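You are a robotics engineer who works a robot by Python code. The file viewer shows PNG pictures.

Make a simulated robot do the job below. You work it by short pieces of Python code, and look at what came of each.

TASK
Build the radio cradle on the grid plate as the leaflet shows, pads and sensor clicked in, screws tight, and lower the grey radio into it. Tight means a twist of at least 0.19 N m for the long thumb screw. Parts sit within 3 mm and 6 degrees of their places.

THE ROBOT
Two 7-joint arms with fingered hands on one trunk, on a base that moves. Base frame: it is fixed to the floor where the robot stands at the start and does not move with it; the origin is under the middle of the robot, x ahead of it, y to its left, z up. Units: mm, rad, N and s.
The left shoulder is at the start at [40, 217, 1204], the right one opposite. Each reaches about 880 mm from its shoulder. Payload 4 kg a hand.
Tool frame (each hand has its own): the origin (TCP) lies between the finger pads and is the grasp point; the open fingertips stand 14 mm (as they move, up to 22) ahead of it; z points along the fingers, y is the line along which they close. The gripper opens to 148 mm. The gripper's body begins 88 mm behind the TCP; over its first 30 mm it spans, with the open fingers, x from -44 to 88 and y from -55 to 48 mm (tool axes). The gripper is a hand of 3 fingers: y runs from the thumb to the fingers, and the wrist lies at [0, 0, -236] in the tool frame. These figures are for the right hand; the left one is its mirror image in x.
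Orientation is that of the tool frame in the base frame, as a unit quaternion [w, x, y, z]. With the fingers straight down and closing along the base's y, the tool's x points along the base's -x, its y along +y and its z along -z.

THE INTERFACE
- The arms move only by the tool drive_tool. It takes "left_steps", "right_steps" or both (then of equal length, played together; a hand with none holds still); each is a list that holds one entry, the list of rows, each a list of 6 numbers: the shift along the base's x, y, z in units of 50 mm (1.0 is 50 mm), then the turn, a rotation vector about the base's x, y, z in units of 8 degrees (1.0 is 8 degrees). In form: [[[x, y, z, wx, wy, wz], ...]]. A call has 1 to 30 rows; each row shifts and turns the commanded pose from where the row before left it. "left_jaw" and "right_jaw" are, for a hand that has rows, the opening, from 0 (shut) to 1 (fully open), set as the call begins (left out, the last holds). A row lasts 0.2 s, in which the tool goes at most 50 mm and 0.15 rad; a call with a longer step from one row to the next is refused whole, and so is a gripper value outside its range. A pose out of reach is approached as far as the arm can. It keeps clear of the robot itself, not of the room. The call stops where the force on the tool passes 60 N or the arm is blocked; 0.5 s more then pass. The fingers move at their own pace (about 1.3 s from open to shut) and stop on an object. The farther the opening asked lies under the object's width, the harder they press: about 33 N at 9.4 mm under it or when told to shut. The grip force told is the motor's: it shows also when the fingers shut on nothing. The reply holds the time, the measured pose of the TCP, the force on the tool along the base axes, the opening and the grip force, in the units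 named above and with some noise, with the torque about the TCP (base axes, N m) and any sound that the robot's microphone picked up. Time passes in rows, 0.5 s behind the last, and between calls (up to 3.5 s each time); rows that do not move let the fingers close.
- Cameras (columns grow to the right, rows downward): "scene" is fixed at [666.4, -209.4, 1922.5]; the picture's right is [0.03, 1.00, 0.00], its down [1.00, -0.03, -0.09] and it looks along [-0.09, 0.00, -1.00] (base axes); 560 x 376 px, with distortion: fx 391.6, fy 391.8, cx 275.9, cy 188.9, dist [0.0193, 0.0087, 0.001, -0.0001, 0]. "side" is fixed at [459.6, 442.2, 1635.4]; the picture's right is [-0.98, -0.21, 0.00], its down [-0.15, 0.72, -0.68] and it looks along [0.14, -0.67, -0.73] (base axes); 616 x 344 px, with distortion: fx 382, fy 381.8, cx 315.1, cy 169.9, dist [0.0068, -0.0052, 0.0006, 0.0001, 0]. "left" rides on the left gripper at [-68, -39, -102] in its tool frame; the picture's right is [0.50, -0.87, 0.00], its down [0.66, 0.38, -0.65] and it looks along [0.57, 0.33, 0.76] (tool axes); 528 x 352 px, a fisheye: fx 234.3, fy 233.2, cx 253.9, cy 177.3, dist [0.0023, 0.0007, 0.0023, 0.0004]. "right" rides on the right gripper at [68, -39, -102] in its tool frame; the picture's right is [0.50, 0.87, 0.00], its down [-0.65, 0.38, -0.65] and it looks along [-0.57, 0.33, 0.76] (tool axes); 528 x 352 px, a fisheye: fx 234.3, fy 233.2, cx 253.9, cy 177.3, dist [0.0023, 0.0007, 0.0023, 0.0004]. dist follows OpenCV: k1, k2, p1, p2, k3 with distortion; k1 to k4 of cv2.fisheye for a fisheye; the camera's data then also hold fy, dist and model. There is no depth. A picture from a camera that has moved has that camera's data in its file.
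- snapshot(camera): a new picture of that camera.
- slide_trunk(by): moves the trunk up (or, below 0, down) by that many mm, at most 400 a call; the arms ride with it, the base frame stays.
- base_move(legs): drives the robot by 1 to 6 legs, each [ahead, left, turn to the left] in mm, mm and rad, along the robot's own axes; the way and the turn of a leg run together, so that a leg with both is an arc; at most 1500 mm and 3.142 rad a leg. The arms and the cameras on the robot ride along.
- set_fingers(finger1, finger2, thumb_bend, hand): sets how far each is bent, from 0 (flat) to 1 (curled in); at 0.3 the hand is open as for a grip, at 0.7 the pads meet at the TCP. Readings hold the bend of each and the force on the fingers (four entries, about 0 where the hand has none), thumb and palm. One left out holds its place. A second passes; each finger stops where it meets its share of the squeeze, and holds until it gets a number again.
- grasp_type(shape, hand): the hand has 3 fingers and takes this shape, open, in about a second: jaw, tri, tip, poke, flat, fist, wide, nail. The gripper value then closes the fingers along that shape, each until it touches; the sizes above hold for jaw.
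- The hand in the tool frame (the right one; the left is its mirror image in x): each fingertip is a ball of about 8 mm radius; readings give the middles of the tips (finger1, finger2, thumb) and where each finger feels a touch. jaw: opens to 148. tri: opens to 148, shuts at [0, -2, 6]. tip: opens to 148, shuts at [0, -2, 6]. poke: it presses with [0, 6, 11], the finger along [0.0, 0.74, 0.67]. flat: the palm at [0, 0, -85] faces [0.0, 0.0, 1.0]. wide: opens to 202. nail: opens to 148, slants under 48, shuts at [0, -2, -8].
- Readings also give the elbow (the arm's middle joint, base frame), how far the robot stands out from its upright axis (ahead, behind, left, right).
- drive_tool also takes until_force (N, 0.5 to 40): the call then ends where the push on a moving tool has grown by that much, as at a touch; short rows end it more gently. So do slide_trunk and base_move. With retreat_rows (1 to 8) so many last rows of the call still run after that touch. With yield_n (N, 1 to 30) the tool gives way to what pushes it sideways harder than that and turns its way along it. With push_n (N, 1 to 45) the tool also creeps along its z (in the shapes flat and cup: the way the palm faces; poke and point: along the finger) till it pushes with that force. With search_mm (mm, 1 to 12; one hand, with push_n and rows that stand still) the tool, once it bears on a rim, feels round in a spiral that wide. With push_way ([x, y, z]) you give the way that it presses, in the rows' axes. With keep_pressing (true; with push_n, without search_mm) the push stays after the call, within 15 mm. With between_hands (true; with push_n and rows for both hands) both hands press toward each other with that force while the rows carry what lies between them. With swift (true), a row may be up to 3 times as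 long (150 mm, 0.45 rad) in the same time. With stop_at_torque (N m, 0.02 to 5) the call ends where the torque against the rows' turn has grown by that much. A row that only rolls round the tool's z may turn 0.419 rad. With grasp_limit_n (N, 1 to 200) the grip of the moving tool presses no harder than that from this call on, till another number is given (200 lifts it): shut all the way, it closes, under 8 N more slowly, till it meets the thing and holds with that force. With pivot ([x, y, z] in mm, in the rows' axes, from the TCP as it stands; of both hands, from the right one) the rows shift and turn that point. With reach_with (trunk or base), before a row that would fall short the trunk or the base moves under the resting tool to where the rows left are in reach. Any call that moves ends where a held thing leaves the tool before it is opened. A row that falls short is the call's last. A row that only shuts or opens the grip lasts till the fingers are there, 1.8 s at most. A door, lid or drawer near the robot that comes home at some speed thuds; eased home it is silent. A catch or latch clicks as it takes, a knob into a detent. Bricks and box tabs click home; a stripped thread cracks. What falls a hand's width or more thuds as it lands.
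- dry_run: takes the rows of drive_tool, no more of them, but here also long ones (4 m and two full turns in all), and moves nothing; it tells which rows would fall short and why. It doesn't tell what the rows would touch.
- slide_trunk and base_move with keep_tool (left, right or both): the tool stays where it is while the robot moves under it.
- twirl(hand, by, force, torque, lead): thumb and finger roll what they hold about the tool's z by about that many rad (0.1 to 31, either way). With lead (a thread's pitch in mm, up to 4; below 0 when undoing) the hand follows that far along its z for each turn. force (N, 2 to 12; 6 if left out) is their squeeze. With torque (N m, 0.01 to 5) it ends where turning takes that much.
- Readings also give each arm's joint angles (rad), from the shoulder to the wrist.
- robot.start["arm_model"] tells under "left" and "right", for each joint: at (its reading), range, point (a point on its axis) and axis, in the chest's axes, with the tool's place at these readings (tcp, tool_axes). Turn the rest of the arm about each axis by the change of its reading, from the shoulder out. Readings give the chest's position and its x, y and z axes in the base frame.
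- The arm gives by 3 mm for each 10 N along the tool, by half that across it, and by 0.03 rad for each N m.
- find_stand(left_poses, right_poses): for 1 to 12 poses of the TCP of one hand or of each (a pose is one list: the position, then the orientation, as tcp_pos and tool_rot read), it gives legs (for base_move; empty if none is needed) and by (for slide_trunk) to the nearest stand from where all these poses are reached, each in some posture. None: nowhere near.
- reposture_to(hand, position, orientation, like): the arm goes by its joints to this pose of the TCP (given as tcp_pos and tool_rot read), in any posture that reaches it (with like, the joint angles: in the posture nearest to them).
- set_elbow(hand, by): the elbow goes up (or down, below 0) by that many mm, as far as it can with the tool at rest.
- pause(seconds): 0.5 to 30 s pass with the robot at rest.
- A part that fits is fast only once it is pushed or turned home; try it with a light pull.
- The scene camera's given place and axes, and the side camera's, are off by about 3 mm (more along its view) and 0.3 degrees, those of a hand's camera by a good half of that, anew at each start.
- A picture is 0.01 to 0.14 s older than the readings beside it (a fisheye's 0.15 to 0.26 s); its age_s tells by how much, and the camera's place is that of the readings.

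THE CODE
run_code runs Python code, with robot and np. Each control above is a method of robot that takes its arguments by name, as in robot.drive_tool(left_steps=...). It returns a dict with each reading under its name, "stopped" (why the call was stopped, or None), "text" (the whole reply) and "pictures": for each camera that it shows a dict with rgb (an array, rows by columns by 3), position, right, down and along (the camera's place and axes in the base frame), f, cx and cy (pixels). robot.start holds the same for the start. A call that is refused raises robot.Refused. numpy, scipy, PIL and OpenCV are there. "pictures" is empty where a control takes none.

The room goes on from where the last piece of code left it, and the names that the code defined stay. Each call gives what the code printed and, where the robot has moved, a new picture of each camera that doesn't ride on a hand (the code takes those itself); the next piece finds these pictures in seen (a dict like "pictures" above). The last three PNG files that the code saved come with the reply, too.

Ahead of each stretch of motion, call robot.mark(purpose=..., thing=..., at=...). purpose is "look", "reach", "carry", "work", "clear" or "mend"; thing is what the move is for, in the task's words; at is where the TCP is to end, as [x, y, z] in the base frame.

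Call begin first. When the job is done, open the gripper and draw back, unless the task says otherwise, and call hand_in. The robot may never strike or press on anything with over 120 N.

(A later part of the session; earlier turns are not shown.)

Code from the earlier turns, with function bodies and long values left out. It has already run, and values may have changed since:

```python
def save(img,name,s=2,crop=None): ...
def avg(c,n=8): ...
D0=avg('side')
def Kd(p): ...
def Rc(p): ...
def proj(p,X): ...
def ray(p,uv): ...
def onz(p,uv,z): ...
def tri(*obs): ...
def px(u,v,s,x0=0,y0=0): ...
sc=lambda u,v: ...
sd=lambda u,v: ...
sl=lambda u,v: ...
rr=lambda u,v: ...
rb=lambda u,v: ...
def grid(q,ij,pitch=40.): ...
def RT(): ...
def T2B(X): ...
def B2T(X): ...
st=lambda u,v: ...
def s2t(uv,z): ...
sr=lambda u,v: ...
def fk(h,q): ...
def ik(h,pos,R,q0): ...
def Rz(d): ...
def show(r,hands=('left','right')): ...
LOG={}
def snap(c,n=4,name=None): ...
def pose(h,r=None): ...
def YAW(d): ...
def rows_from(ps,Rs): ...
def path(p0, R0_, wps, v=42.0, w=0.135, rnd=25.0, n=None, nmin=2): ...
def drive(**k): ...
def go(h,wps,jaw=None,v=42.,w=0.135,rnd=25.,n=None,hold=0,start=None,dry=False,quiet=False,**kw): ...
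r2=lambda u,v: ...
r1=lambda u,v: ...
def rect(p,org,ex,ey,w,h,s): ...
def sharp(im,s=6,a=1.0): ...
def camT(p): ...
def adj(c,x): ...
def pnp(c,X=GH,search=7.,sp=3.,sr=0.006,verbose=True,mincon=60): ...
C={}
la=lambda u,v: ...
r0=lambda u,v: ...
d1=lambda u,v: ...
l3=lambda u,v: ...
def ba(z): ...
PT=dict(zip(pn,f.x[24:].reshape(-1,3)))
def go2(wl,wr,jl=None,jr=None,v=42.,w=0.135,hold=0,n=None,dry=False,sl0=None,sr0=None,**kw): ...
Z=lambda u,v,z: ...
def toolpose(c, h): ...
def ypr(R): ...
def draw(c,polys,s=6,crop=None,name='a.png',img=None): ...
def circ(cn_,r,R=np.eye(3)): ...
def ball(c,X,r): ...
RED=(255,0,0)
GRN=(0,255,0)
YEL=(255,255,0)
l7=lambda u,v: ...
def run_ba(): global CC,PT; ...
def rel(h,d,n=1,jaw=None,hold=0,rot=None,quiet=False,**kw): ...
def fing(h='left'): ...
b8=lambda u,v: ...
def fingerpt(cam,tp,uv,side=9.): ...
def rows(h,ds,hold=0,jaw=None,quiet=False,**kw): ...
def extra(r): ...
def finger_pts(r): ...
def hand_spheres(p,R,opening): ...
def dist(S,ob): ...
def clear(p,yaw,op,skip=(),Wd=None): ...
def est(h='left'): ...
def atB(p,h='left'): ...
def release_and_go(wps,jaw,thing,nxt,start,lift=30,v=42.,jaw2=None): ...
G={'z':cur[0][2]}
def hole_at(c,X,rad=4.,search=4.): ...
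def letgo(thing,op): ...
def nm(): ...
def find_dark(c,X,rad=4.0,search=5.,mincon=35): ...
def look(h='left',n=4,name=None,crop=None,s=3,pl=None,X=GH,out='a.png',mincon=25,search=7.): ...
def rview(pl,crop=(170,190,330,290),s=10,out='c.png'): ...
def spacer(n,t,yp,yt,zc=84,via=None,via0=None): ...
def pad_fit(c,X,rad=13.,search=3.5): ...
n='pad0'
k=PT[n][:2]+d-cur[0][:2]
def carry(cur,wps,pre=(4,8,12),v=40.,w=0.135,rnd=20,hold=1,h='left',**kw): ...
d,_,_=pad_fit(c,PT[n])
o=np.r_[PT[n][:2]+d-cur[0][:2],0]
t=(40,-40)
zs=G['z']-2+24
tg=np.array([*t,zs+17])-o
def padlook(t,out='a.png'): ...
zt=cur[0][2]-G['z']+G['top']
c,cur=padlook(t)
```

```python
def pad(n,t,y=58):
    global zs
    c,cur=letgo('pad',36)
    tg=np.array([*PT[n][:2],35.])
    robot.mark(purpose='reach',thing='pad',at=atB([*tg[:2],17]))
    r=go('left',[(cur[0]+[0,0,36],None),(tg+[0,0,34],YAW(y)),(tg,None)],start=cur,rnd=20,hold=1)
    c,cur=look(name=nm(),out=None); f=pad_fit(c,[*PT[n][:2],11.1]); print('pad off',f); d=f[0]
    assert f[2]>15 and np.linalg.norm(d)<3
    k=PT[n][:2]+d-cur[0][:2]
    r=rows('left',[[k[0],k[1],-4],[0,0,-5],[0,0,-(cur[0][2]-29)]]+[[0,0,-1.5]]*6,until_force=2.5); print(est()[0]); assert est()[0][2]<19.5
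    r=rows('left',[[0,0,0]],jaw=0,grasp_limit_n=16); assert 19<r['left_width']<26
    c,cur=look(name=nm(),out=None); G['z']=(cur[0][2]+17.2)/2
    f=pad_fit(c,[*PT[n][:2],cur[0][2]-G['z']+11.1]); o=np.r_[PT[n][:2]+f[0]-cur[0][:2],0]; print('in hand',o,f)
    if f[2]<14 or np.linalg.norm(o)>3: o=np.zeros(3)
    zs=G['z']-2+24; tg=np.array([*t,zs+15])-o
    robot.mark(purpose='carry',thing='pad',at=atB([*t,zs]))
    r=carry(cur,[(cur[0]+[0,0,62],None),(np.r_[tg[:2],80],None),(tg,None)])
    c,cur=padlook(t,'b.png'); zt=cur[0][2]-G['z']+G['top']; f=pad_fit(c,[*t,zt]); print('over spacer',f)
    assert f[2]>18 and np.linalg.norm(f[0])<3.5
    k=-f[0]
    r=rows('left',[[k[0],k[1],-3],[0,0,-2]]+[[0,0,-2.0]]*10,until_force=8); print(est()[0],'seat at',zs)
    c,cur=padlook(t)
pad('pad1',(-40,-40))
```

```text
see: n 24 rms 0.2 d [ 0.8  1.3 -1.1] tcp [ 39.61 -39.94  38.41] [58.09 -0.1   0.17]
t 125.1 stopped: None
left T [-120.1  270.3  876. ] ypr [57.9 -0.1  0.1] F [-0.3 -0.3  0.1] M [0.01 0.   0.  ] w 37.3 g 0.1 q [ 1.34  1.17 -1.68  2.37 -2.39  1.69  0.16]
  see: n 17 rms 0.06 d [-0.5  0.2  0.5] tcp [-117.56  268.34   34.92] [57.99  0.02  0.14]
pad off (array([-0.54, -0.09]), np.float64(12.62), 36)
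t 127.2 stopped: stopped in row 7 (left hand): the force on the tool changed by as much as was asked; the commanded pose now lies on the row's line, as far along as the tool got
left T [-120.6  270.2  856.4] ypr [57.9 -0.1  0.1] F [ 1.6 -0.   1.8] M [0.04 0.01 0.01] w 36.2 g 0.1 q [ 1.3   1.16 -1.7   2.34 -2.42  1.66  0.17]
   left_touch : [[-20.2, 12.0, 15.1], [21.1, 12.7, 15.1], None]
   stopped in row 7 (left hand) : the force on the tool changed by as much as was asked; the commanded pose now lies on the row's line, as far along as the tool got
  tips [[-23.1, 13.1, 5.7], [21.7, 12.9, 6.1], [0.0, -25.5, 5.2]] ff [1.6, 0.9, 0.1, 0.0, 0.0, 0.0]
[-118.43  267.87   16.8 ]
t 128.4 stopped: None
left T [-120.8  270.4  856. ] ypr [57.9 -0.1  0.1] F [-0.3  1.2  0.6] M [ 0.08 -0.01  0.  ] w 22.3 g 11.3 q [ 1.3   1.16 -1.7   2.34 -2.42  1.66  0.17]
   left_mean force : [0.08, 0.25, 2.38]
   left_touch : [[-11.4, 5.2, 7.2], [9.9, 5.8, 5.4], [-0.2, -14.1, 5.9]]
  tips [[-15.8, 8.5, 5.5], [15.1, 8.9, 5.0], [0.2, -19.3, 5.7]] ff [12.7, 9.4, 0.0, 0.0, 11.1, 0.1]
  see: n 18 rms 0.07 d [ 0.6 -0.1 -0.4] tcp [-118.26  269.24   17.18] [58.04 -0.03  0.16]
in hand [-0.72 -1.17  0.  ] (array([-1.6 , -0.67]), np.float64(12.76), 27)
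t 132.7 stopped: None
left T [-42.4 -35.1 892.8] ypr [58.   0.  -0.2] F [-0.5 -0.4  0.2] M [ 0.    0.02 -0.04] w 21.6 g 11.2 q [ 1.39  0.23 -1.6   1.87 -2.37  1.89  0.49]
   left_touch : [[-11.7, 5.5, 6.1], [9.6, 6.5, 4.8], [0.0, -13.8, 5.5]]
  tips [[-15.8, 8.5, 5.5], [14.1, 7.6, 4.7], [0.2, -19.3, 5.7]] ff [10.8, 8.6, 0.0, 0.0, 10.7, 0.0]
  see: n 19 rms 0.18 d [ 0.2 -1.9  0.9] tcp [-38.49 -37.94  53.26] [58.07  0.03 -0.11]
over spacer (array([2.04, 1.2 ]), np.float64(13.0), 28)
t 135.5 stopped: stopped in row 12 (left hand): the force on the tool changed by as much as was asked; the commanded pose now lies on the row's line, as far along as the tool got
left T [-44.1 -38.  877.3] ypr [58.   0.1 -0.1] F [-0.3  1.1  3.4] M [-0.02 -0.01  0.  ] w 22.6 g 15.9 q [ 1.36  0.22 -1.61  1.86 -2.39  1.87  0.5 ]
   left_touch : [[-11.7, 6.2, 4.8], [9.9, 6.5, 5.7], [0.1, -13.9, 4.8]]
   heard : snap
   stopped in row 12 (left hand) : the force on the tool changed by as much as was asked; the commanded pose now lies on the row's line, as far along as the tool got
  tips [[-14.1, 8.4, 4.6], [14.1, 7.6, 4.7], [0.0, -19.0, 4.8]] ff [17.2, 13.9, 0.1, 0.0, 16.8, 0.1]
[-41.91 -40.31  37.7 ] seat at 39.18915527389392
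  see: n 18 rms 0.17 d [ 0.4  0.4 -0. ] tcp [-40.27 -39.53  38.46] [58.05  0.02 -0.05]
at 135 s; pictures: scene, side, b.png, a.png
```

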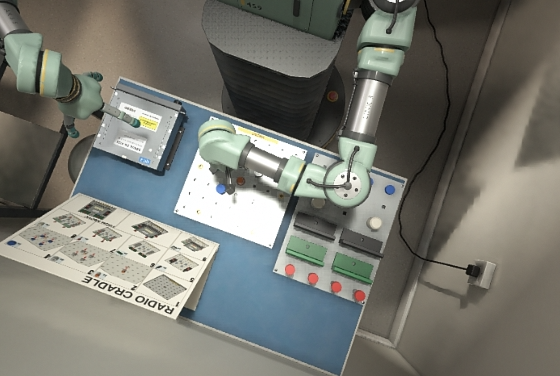

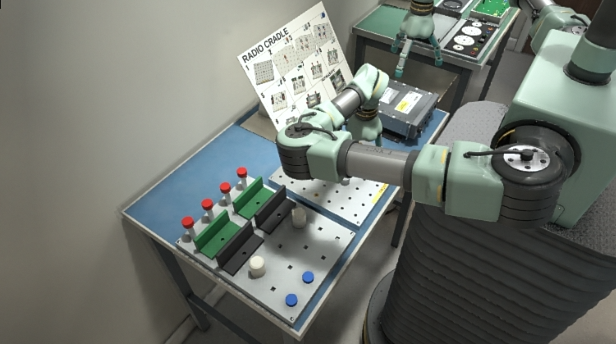

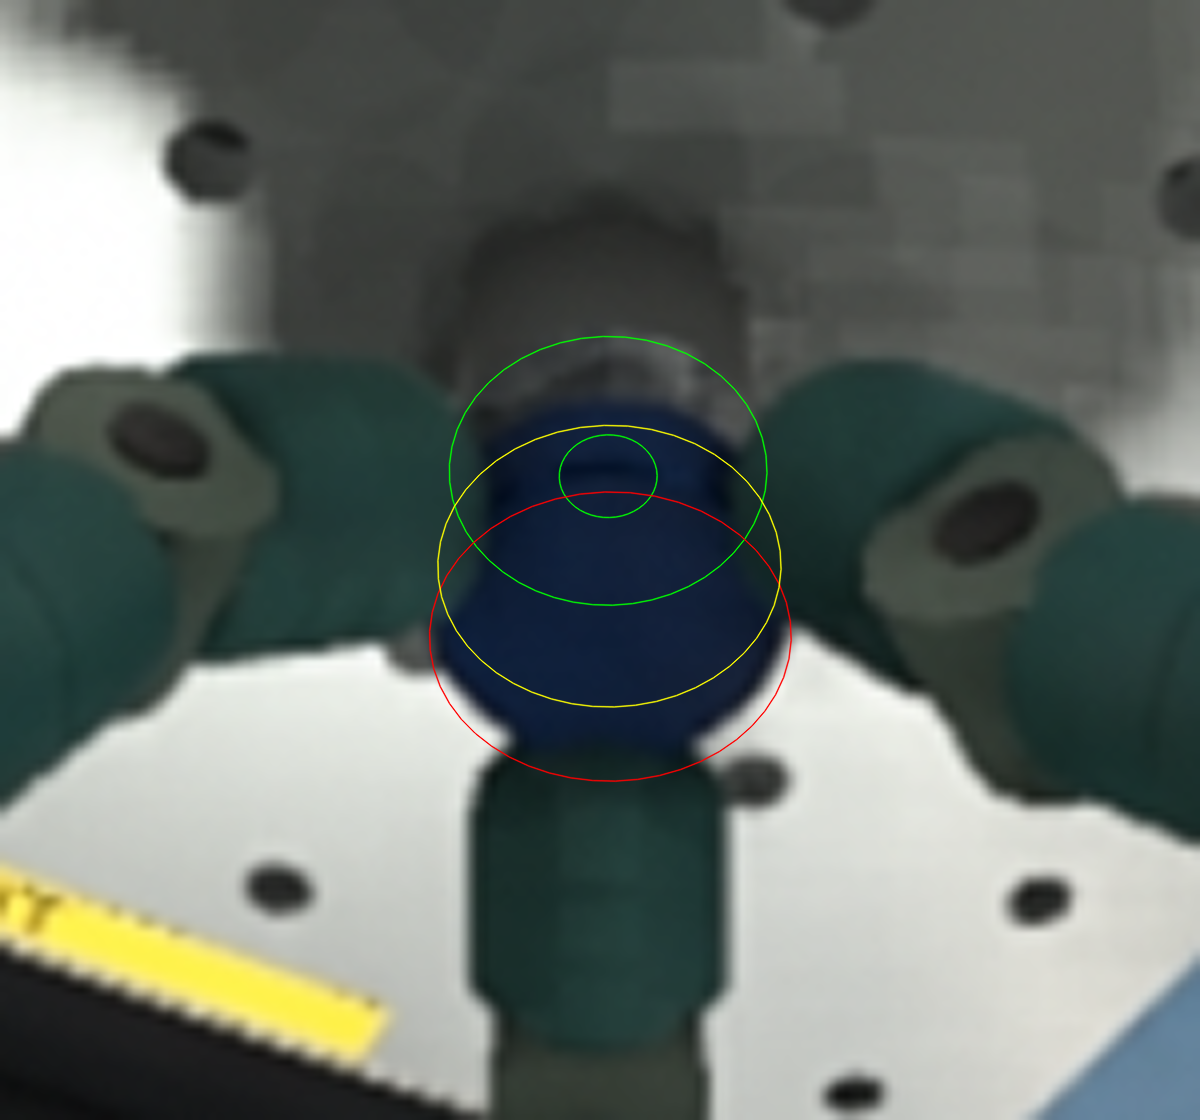

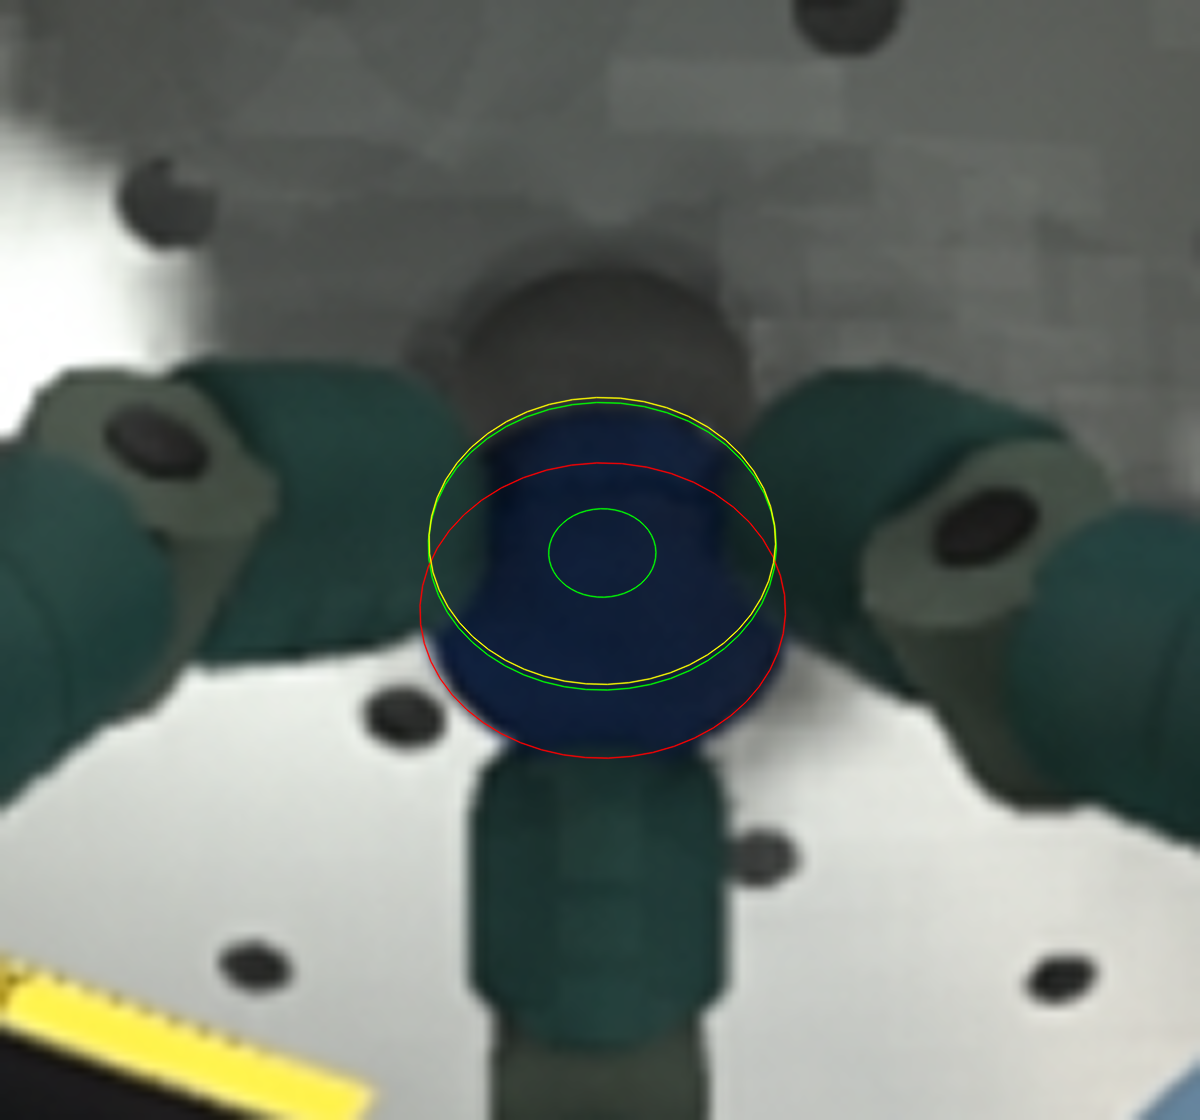

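```python
pad('pad2',(40,40))
```

```text
see: n 19 rms 0.16 d [ 0.1  1.1 -1.2] tcp [-40.71 -38.74  38.08] [58.08  0.02 -0.06]
t 140.4 stopped: None
left T [-119.9  332.9  873.6] ypr [58.   0.2  0.1] F [-0.2 -0.3  0. ] M [-0.02  0.03  0.02] w 36.8 g 0.0 q [ 1.35  1.33 -1.68  2.28 -2.32  1.63 -0.06]
  see: n 16 rms 0.05 d [ 0.2 -0.1 -0.1] tcp [-118.02  331.     34.69] [57.99  0.24  0.14]
pad off (array([-0.65, -0.1 ]), np.float64(12.71), 36)
t 142.5 stopped: stopped in row 8 (left hand): the force on the tool changed by as much as was asked; the commanded pose now lies on the row's line, as far along as the tool got
left T [-118.7  331.8  856.7] ypr [57.9  0.4  0.1] F [ 1.  -0.   1.8] M [-0.01  0.04 -0.01] w 36.8 g 0.0 q [ 1.3   1.31 -1.7   2.26 -2.34  1.58 -0.03]
   left_touch : [None, [22.2, 9.9, 14.7], None]
   stopped in row 8 (left hand) : the force on the tool changed by as much as was asked; the commanded pose now lies on the row's line, as far along as the tool got
  tips [[-21.6, 12.5, 6.4], [21.6, 13.0, 5.7], [0.0, -26.0, 6.4]] ff [0.0, 1.6, 0.0, 0.1, 0.0, 0.0]
[-116.48  329.51   17.1 ]
t 143.4 stopped: None
left T [-118.8  331.6  858.4] ypr [58.   0.2 -0.1] F [-1.2 -0.9  3. ] M [-0.03  0.02  0.04] w 20.3 g 13.7 q [ 1.3   1.32 -1.7   2.26 -2.34  1.58 -0.03]
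   left_mean force : [0.21, -0.23, 2.64]
   left_touch : [[-13.3, 8.0, 6.4], [11.8, 6.1, 11.2], [0.1, -12.6, 6.3]]
  tips [[-20.2, 10.7, 5.4], [15.6, 9.0, 7.2], [0.0, -19.0, 6.5]] ff [0.7, 3.9, 0.0, 0.1, 1.3, 0.1]
  see: n 16 rms 0.19 d [ 0.1 -0.3 -0.6] tcp [-117.19  330.22   18.23] [57.96  0.14  0.19]
in hand [-1.06  0.71  0.  ] (array([-0.9 , -0.64]), np.float64(12.35), 38)
t 147.7 stopped: None
left T [ 40.   42.8 892.5] ypr [57.9  0.4  0.1] F [ 0.1  0.7 -0.4] M [-0.03  0.01 -0.02] w 20.6 g 11.6 q [ 1.41  0.39 -1.58  1.69 -2.31  1.84  0.17]
   left_touch : [[-13.2, 8.2, 6.1], [9.3, 5.7, 5.6], [0.1, -12.3, 6.5]]
  tips [[-17.7, 10.5, 5.9], [13.7, 7.6, 4.8], [-0.3, -16.7, 6.3]] ff [11.3, 9.4, 0.0, 0.0, 11.1, 0.0]
  see: n 23 rms 0.17 d [-0.1 -1.6  1.3] tcp [42.48 38.85 53.3 ] [58.05  0.18  0.21]
over spacer (array([ 0.92, -0.29]), np.float64(12.48), 30)
t 150.5 stopped: stopped in row 12 (left hand): the force on the tool changed by as much as was asked; the commanded pose now lies on the row's line, as far along as the tool got
left T [ 38.9  40.3 878.1] ypr [58.   0.2  0.1] F [ 0.6 -0.9  2.9] M [ 0.01 -0.04  0.  ] w 21.2 g 16.2 q [ 1.39  0.38 -1.59  1.68 -2.32  1.81  0.18]
   left_touch : [[-13.0, 8.2, 4.3], [10.3, 5.5, 4.6], [-0.2, -11.9, 5.6]]
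   heard : snap
   stopped in row 12 (left hand) : the force on the tool changed by as much as was asked; the commanded pose now lies on the row's line, as far along as the tool got
  tips [[-17.0, 10.3, 5.3], [13.7, 7.6, 4.8], [-0.1, -17.6, 4.6]] ff [16.0, 13.4, 0.0, 0.0, 16.2, 0.0]
[41.08 38.05 38.5 ] seat at 39.713182720872965
  see: n 20 rms 0.15 d [-0.6  1.   0.3] tcp [40.84 39.07 38.37] [58.06  0.11  0.23]
at 151 s; pictures: scene, side, b.png, a.png
```

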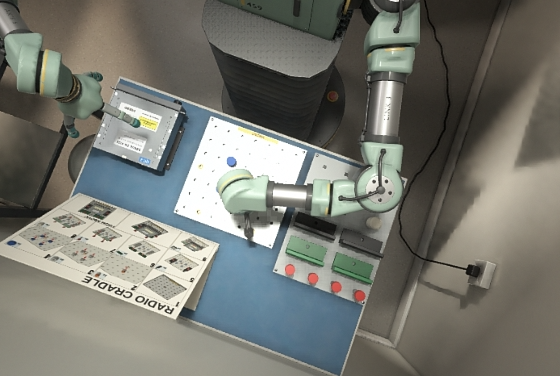

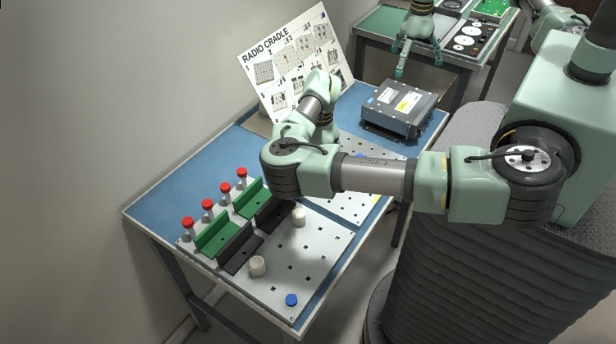

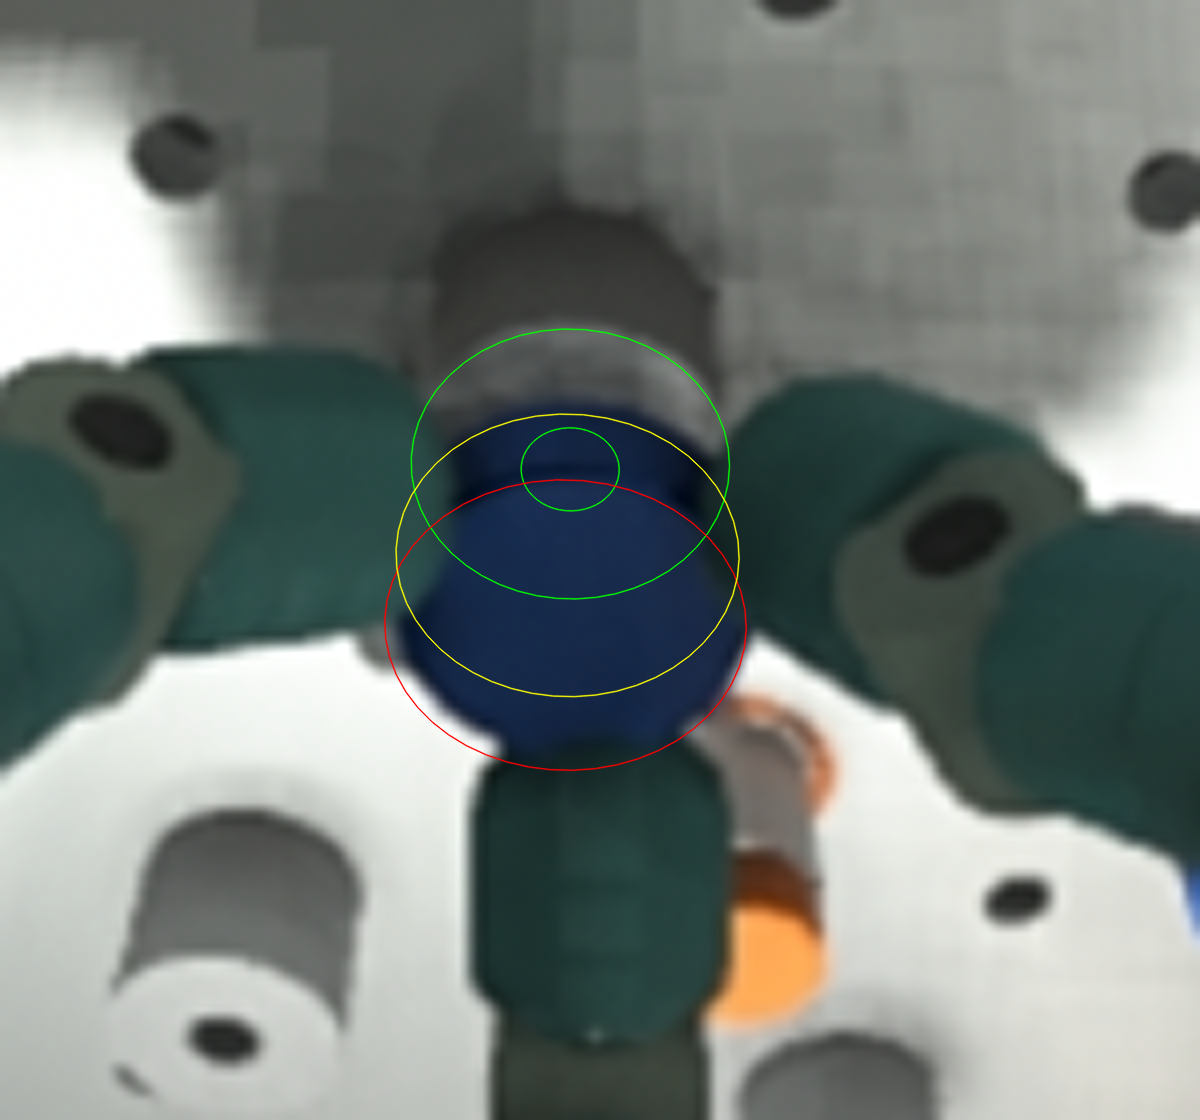

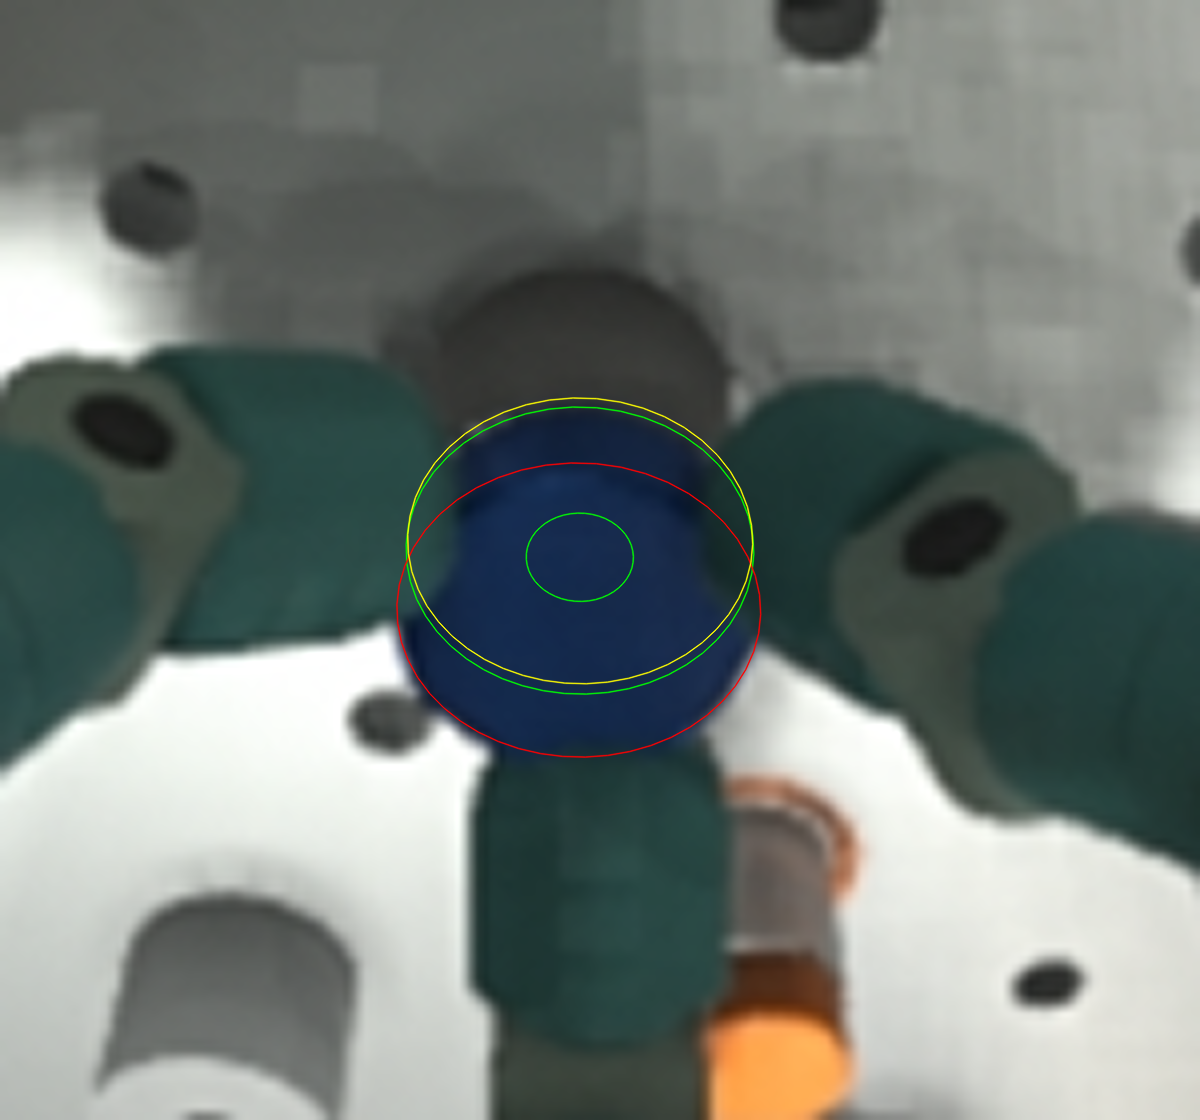

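```python
def pad(n,t,y=58):
    global zs
    c,cur=letgo('pad',36)
    tg=np.array([*PT[n][:2],35.])
    robot.mark(purpose='reach',thing='pad',at=atB([*tg[:2],17]))
    r=go('left',[(cur[0]+[0,0,46],None),(tg+[0,0,44],YAW(y)),(tg,None)],start=cur,rnd=20,hold=1)
    c,cur=look(name=nm(),out=None); f=pad_fit(c,[*PT[n][:2],11.1]); print('pad off',f); d=f[0]
    assert f[2]>15 and np.linalg.norm(d)<3
    k=PT[n][:2]+d-cur[0][:2]
    r=rows('left',[[k[0],k[1],-4],[0,0,-5],[0,0,-(cur[0][2]-29)]]+[[0,0,-1.5]]*6,until_force=2.5); print(est()[0]); assert est()[0][2]<19.5
    r=rows('left',[[0,0,0]],hold=1,jaw=0,grasp_limit_n=16); assert 19<r['left_width']<26
    c,cur=look(name=nm(),out=None); G['z']=(cur[0][2]+17.2)/2
    f=pad_fit(c,[*PT[n][:2],cur[0][2]-G['z']+11.1]); o=np.r_[PT[n][:2]+f[0]-cur[0][:2],0]; print('in hand',o,f)
    if f[2]<14 or np.linalg.norm(o)>3: o=np.zeros(3)
    zs=G['z']-2+24; tg=np.array([*t,zs+15])-o*0.6
    robot.mark(purpose='carry',thing='pad',at=atB([*t,zs]))
    r=carry(cur,[(cur[0]+[0,0,64],None),(np.r_[tg[:2],82],None),(tg,None)])
    c,cur=padlook(t,'b.png'); zt=cur[0][2]-G['z']+G['top']; f=pad_fit(c,[*t,zt]); print('over spacer',f)
    assert f[2]>18 and np.linalg.norm(f[0])<3.5
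    k=-f[0]
    r=rows('left',[[k[0],k[1],-3],[0,0,-2]]+[[0,0,-2.0]]*10,until_force=8); print(est()[0],'seat at',zs)
    c,cur=padlook(t)
pad('pad3',(-40,40))
```

```text
see: n 21 rms 0.16 d [-0.8  0.5 -0. ] tcp [40.19 39.99 37.87] [58.06  0.22  0.26]
t 155.8 stopped: None
left T [-119.4  398.   875.4] ypr [57.7 -0.1 -0.2] F [-0.5 -0.4  0.6] M [-0.02  0.01  0.03] w 37.4 g 0.1 q [ 1.34  1.46 -1.66  2.17 -2.24  1.56 -0.29]
  see: n 15 rms 0.16 d [-0.2  1.  -0.6] tcp [-117.25  395.29   35.74] [57.82  0.04 -0.09]
pad off (array([0.14, 0.09]), np.float64(12.9), 44)
t 157.8 stopped: stopped in row 7 (left hand): the force on the tool changed by as much as was asked; the commanded pose now lies on the row's line, as far along as the tool got
left T [-120.5  394.9  856.2] ypr [57.7  0.1 -0.2] F [ 0.5 -0.   3.5] M [ 0.01  0.07 -0.02] w 36.6 g 0.0 q [ 1.29  1.45 -1.68  2.15 -2.26  1.51 -0.25]
   left_touch : [[-22.2, 12.5, 14.4], [19.9, 14.6, 15.3], None]
   stopped in row 7 (left hand) : the force on the tool changed by as much as was asked; the commanded pose now lies on the row's line, as far along as the tool got
  tips [[-22.7, 12.8, 5.4], [22.5, 12.8, 6.3], [0.5, -26.2, 6.1]] ff [1.7, 1.5, 0.0, 0.1, 0.0, 0.0]
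[-118.32  392.56   16.6 ]
t 159.0 stopped: None
left T [-119.3  394.2  857.2] ypr [57.7  0.1 -0.2] F [-0.8  0.4  1.5] M [0.04 0.01 0.02] w 20.7 g 11.5 q [ 1.29  1.45 -1.68  2.15 -2.26  1.51 -0.25]
   left_mean force : [-0.43, -0.2, 2.21]
   left_touch : [[-12.4, 7.6, 6.0], [8.9, 5.8, 6.4], [-1.3, -12.4, 6.7]]
  tips [[-17.2, 9.6, 6.1], [12.7, 8.0, 5.7], [-0.3, -17.5, 6.1]] ff [11.6, 11.0, 0.1, 0.1, 11.7, 0.1]
  see: n 10 rms 0.07 d [-1.2 -0.9 -0.1] tcp [-117.81  393.05   17.33] [57.85  0.01 -0.16]
in hand [0.76 0.89 0.  ] (array([ 0.78, -0.5 ]), np.float64(12.65), 28)
t 163.6 stopped: None
left T [-43.6  42.4 893.3] ypr [57.7  0.  -0.2] F [ 0.7  0.8 -0.3] M [-0.06 -0.   -0.01] w 21.1 g 16.2 q [ 1.35  0.44 -1.57  2.02 -2.41  1.91  0.41]
   left_touch : [[-13.3, 6.4, 5.0], [9.6, 5.1, 4.7], [0.3, -13.1, 5.8]]
  tips [[-16.6, 10.7, 4.9], [12.4, 8.2, 4.7], [-0.3, -17.5, 6.1]] ff [14.7, 13.2, 0.0, 0.0, 14.9, 0.0]
  see: n 22 rms 0.13 d [-0.8 -1.7  0.2] tcp [-40.63  38.83  53.77] [58.   -0.09 -0.12]
over spacer (array([-0.44, -0.23]), np.float64(12.94), 28)
t 166.4 stopped: stopped in row 12 (left hand): the force on the tool changed by as much as was asked; the commanded pose now lies on the row's line, as far along as the tool got
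left T [-43.2  43.  877.4] ypr [57.7  0.  -0.2] F [-0.  -1.   2.1] M [-0.06  0.02  0.02] w 22.1 g 16.2 q [ 1.33  0.44 -1.58  2.   -2.43  1.88  0.41]
   left_touch : [[-13.1, 7.1, 5.1], [9.3, 5.2, 4.7], [-0.4, -12.4, 5.0]]
   heard : snap
   stopped in row 12 (left hand) : the force on the tool changed by as much as was asked; the commanded pose now lies on the row's line, as far along as the tool got
  tips [[-16.6, 10.7, 4.9], [13.5, 6.7, 5.3], [0.3, -17.8, 5.0]] ff [15.4, 14.4, 0.1, 0.0, 16.4, 0.0]
[-40.97  40.73  37.8 ] seat at 39.266857814265144
  see: n 17 rms 0.2 d [ 0.2  0.  -0.7] tcp [-40.32  39.81  38.29] [57.88 -0.15 -0.19]
at 166 s; pictures: scene, side, b.png, a.png
```

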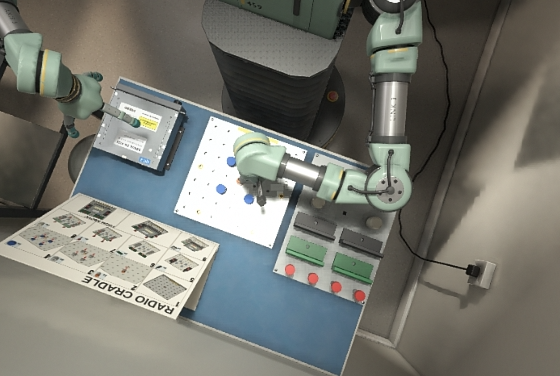

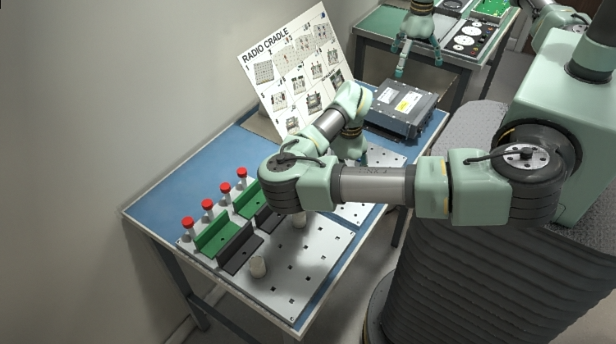

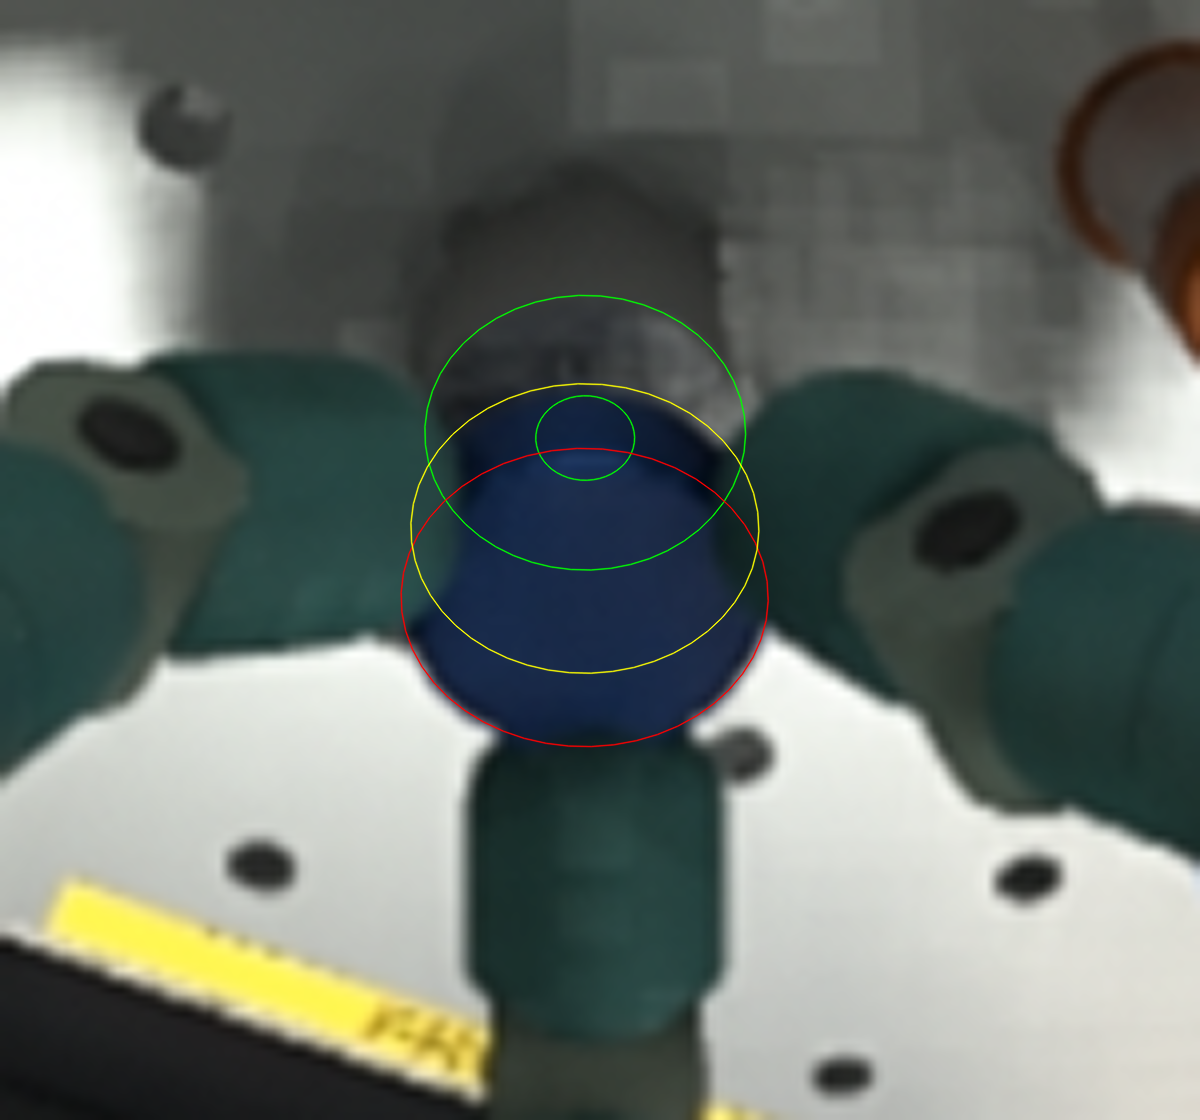

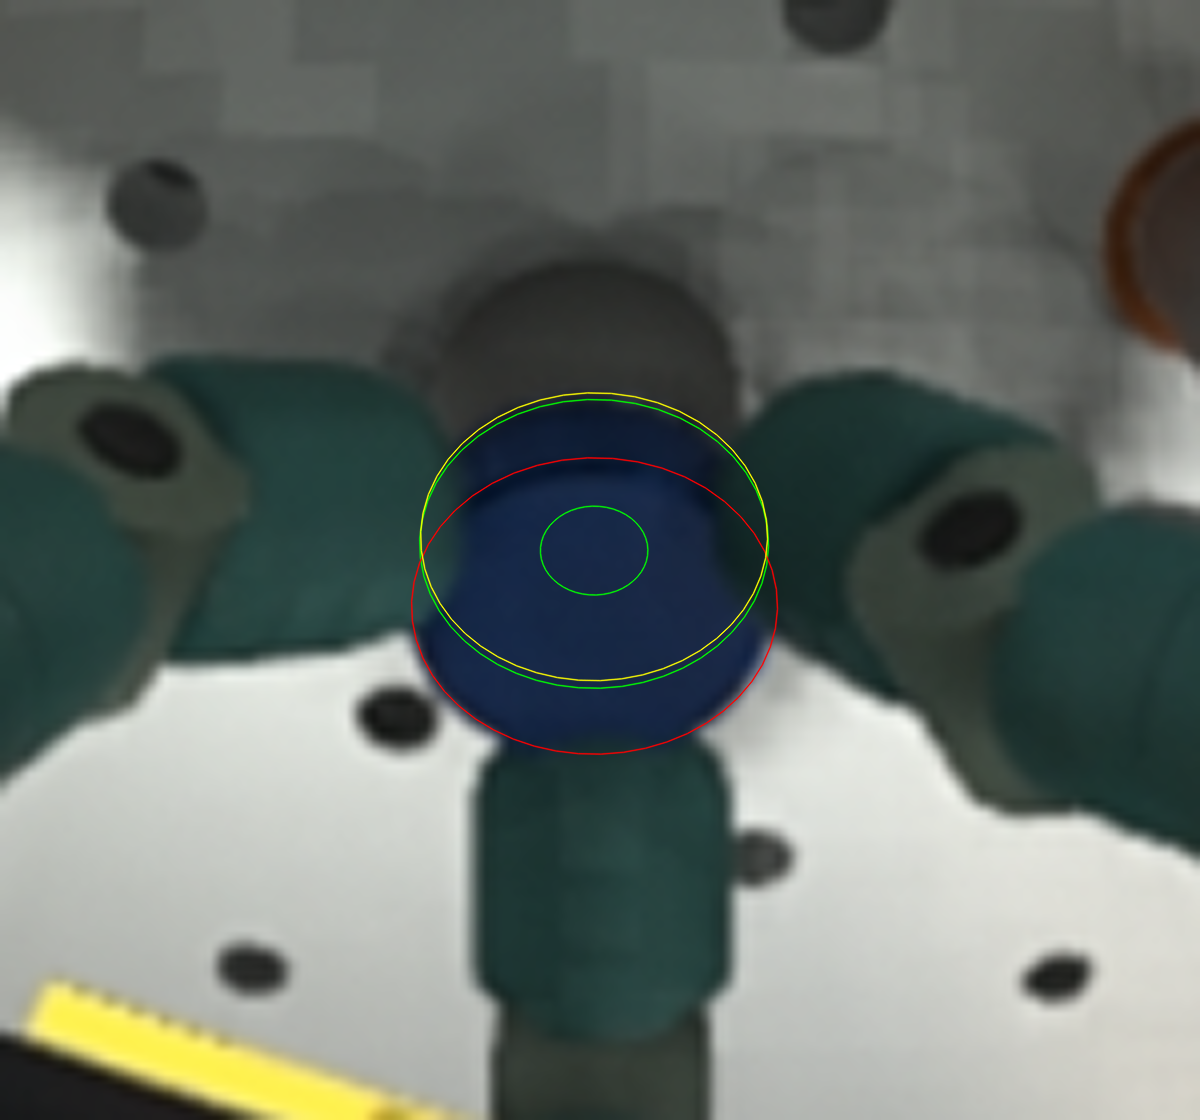

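```python
def gam(im,g=0.6): return (255*(im/255.)**g).astype(np.uint8)
for n in ('L2','L3','L9'): C[n]=pnp(camT(LOG[n]),mincon=25)
save(gam(LOG['L2']['rgb']),'a.png',6,(250,0,510,170))
save(gam(LOG['L3']['rgb']),'b.png',6,(250,0,510,220))
save(gam(D0['rgb']),'c.png',14,(185,170,295,280))
```

```text
n 36 rms 0.08 dpos [ 2.77 -1.85  0.39] drot deg [-0.03  0.01  0.11]
n 27 rms 0.07 dpos [ 2.5  -2.95  0.91] drot deg [0.07 0.05 0.06]
n 24 rms 0.06 dpos [ 2.62 -1.49 -0.27] drot deg [0.09 0.08 0.21]
at 166 s; pictures: a.png, b.png, c.png
```

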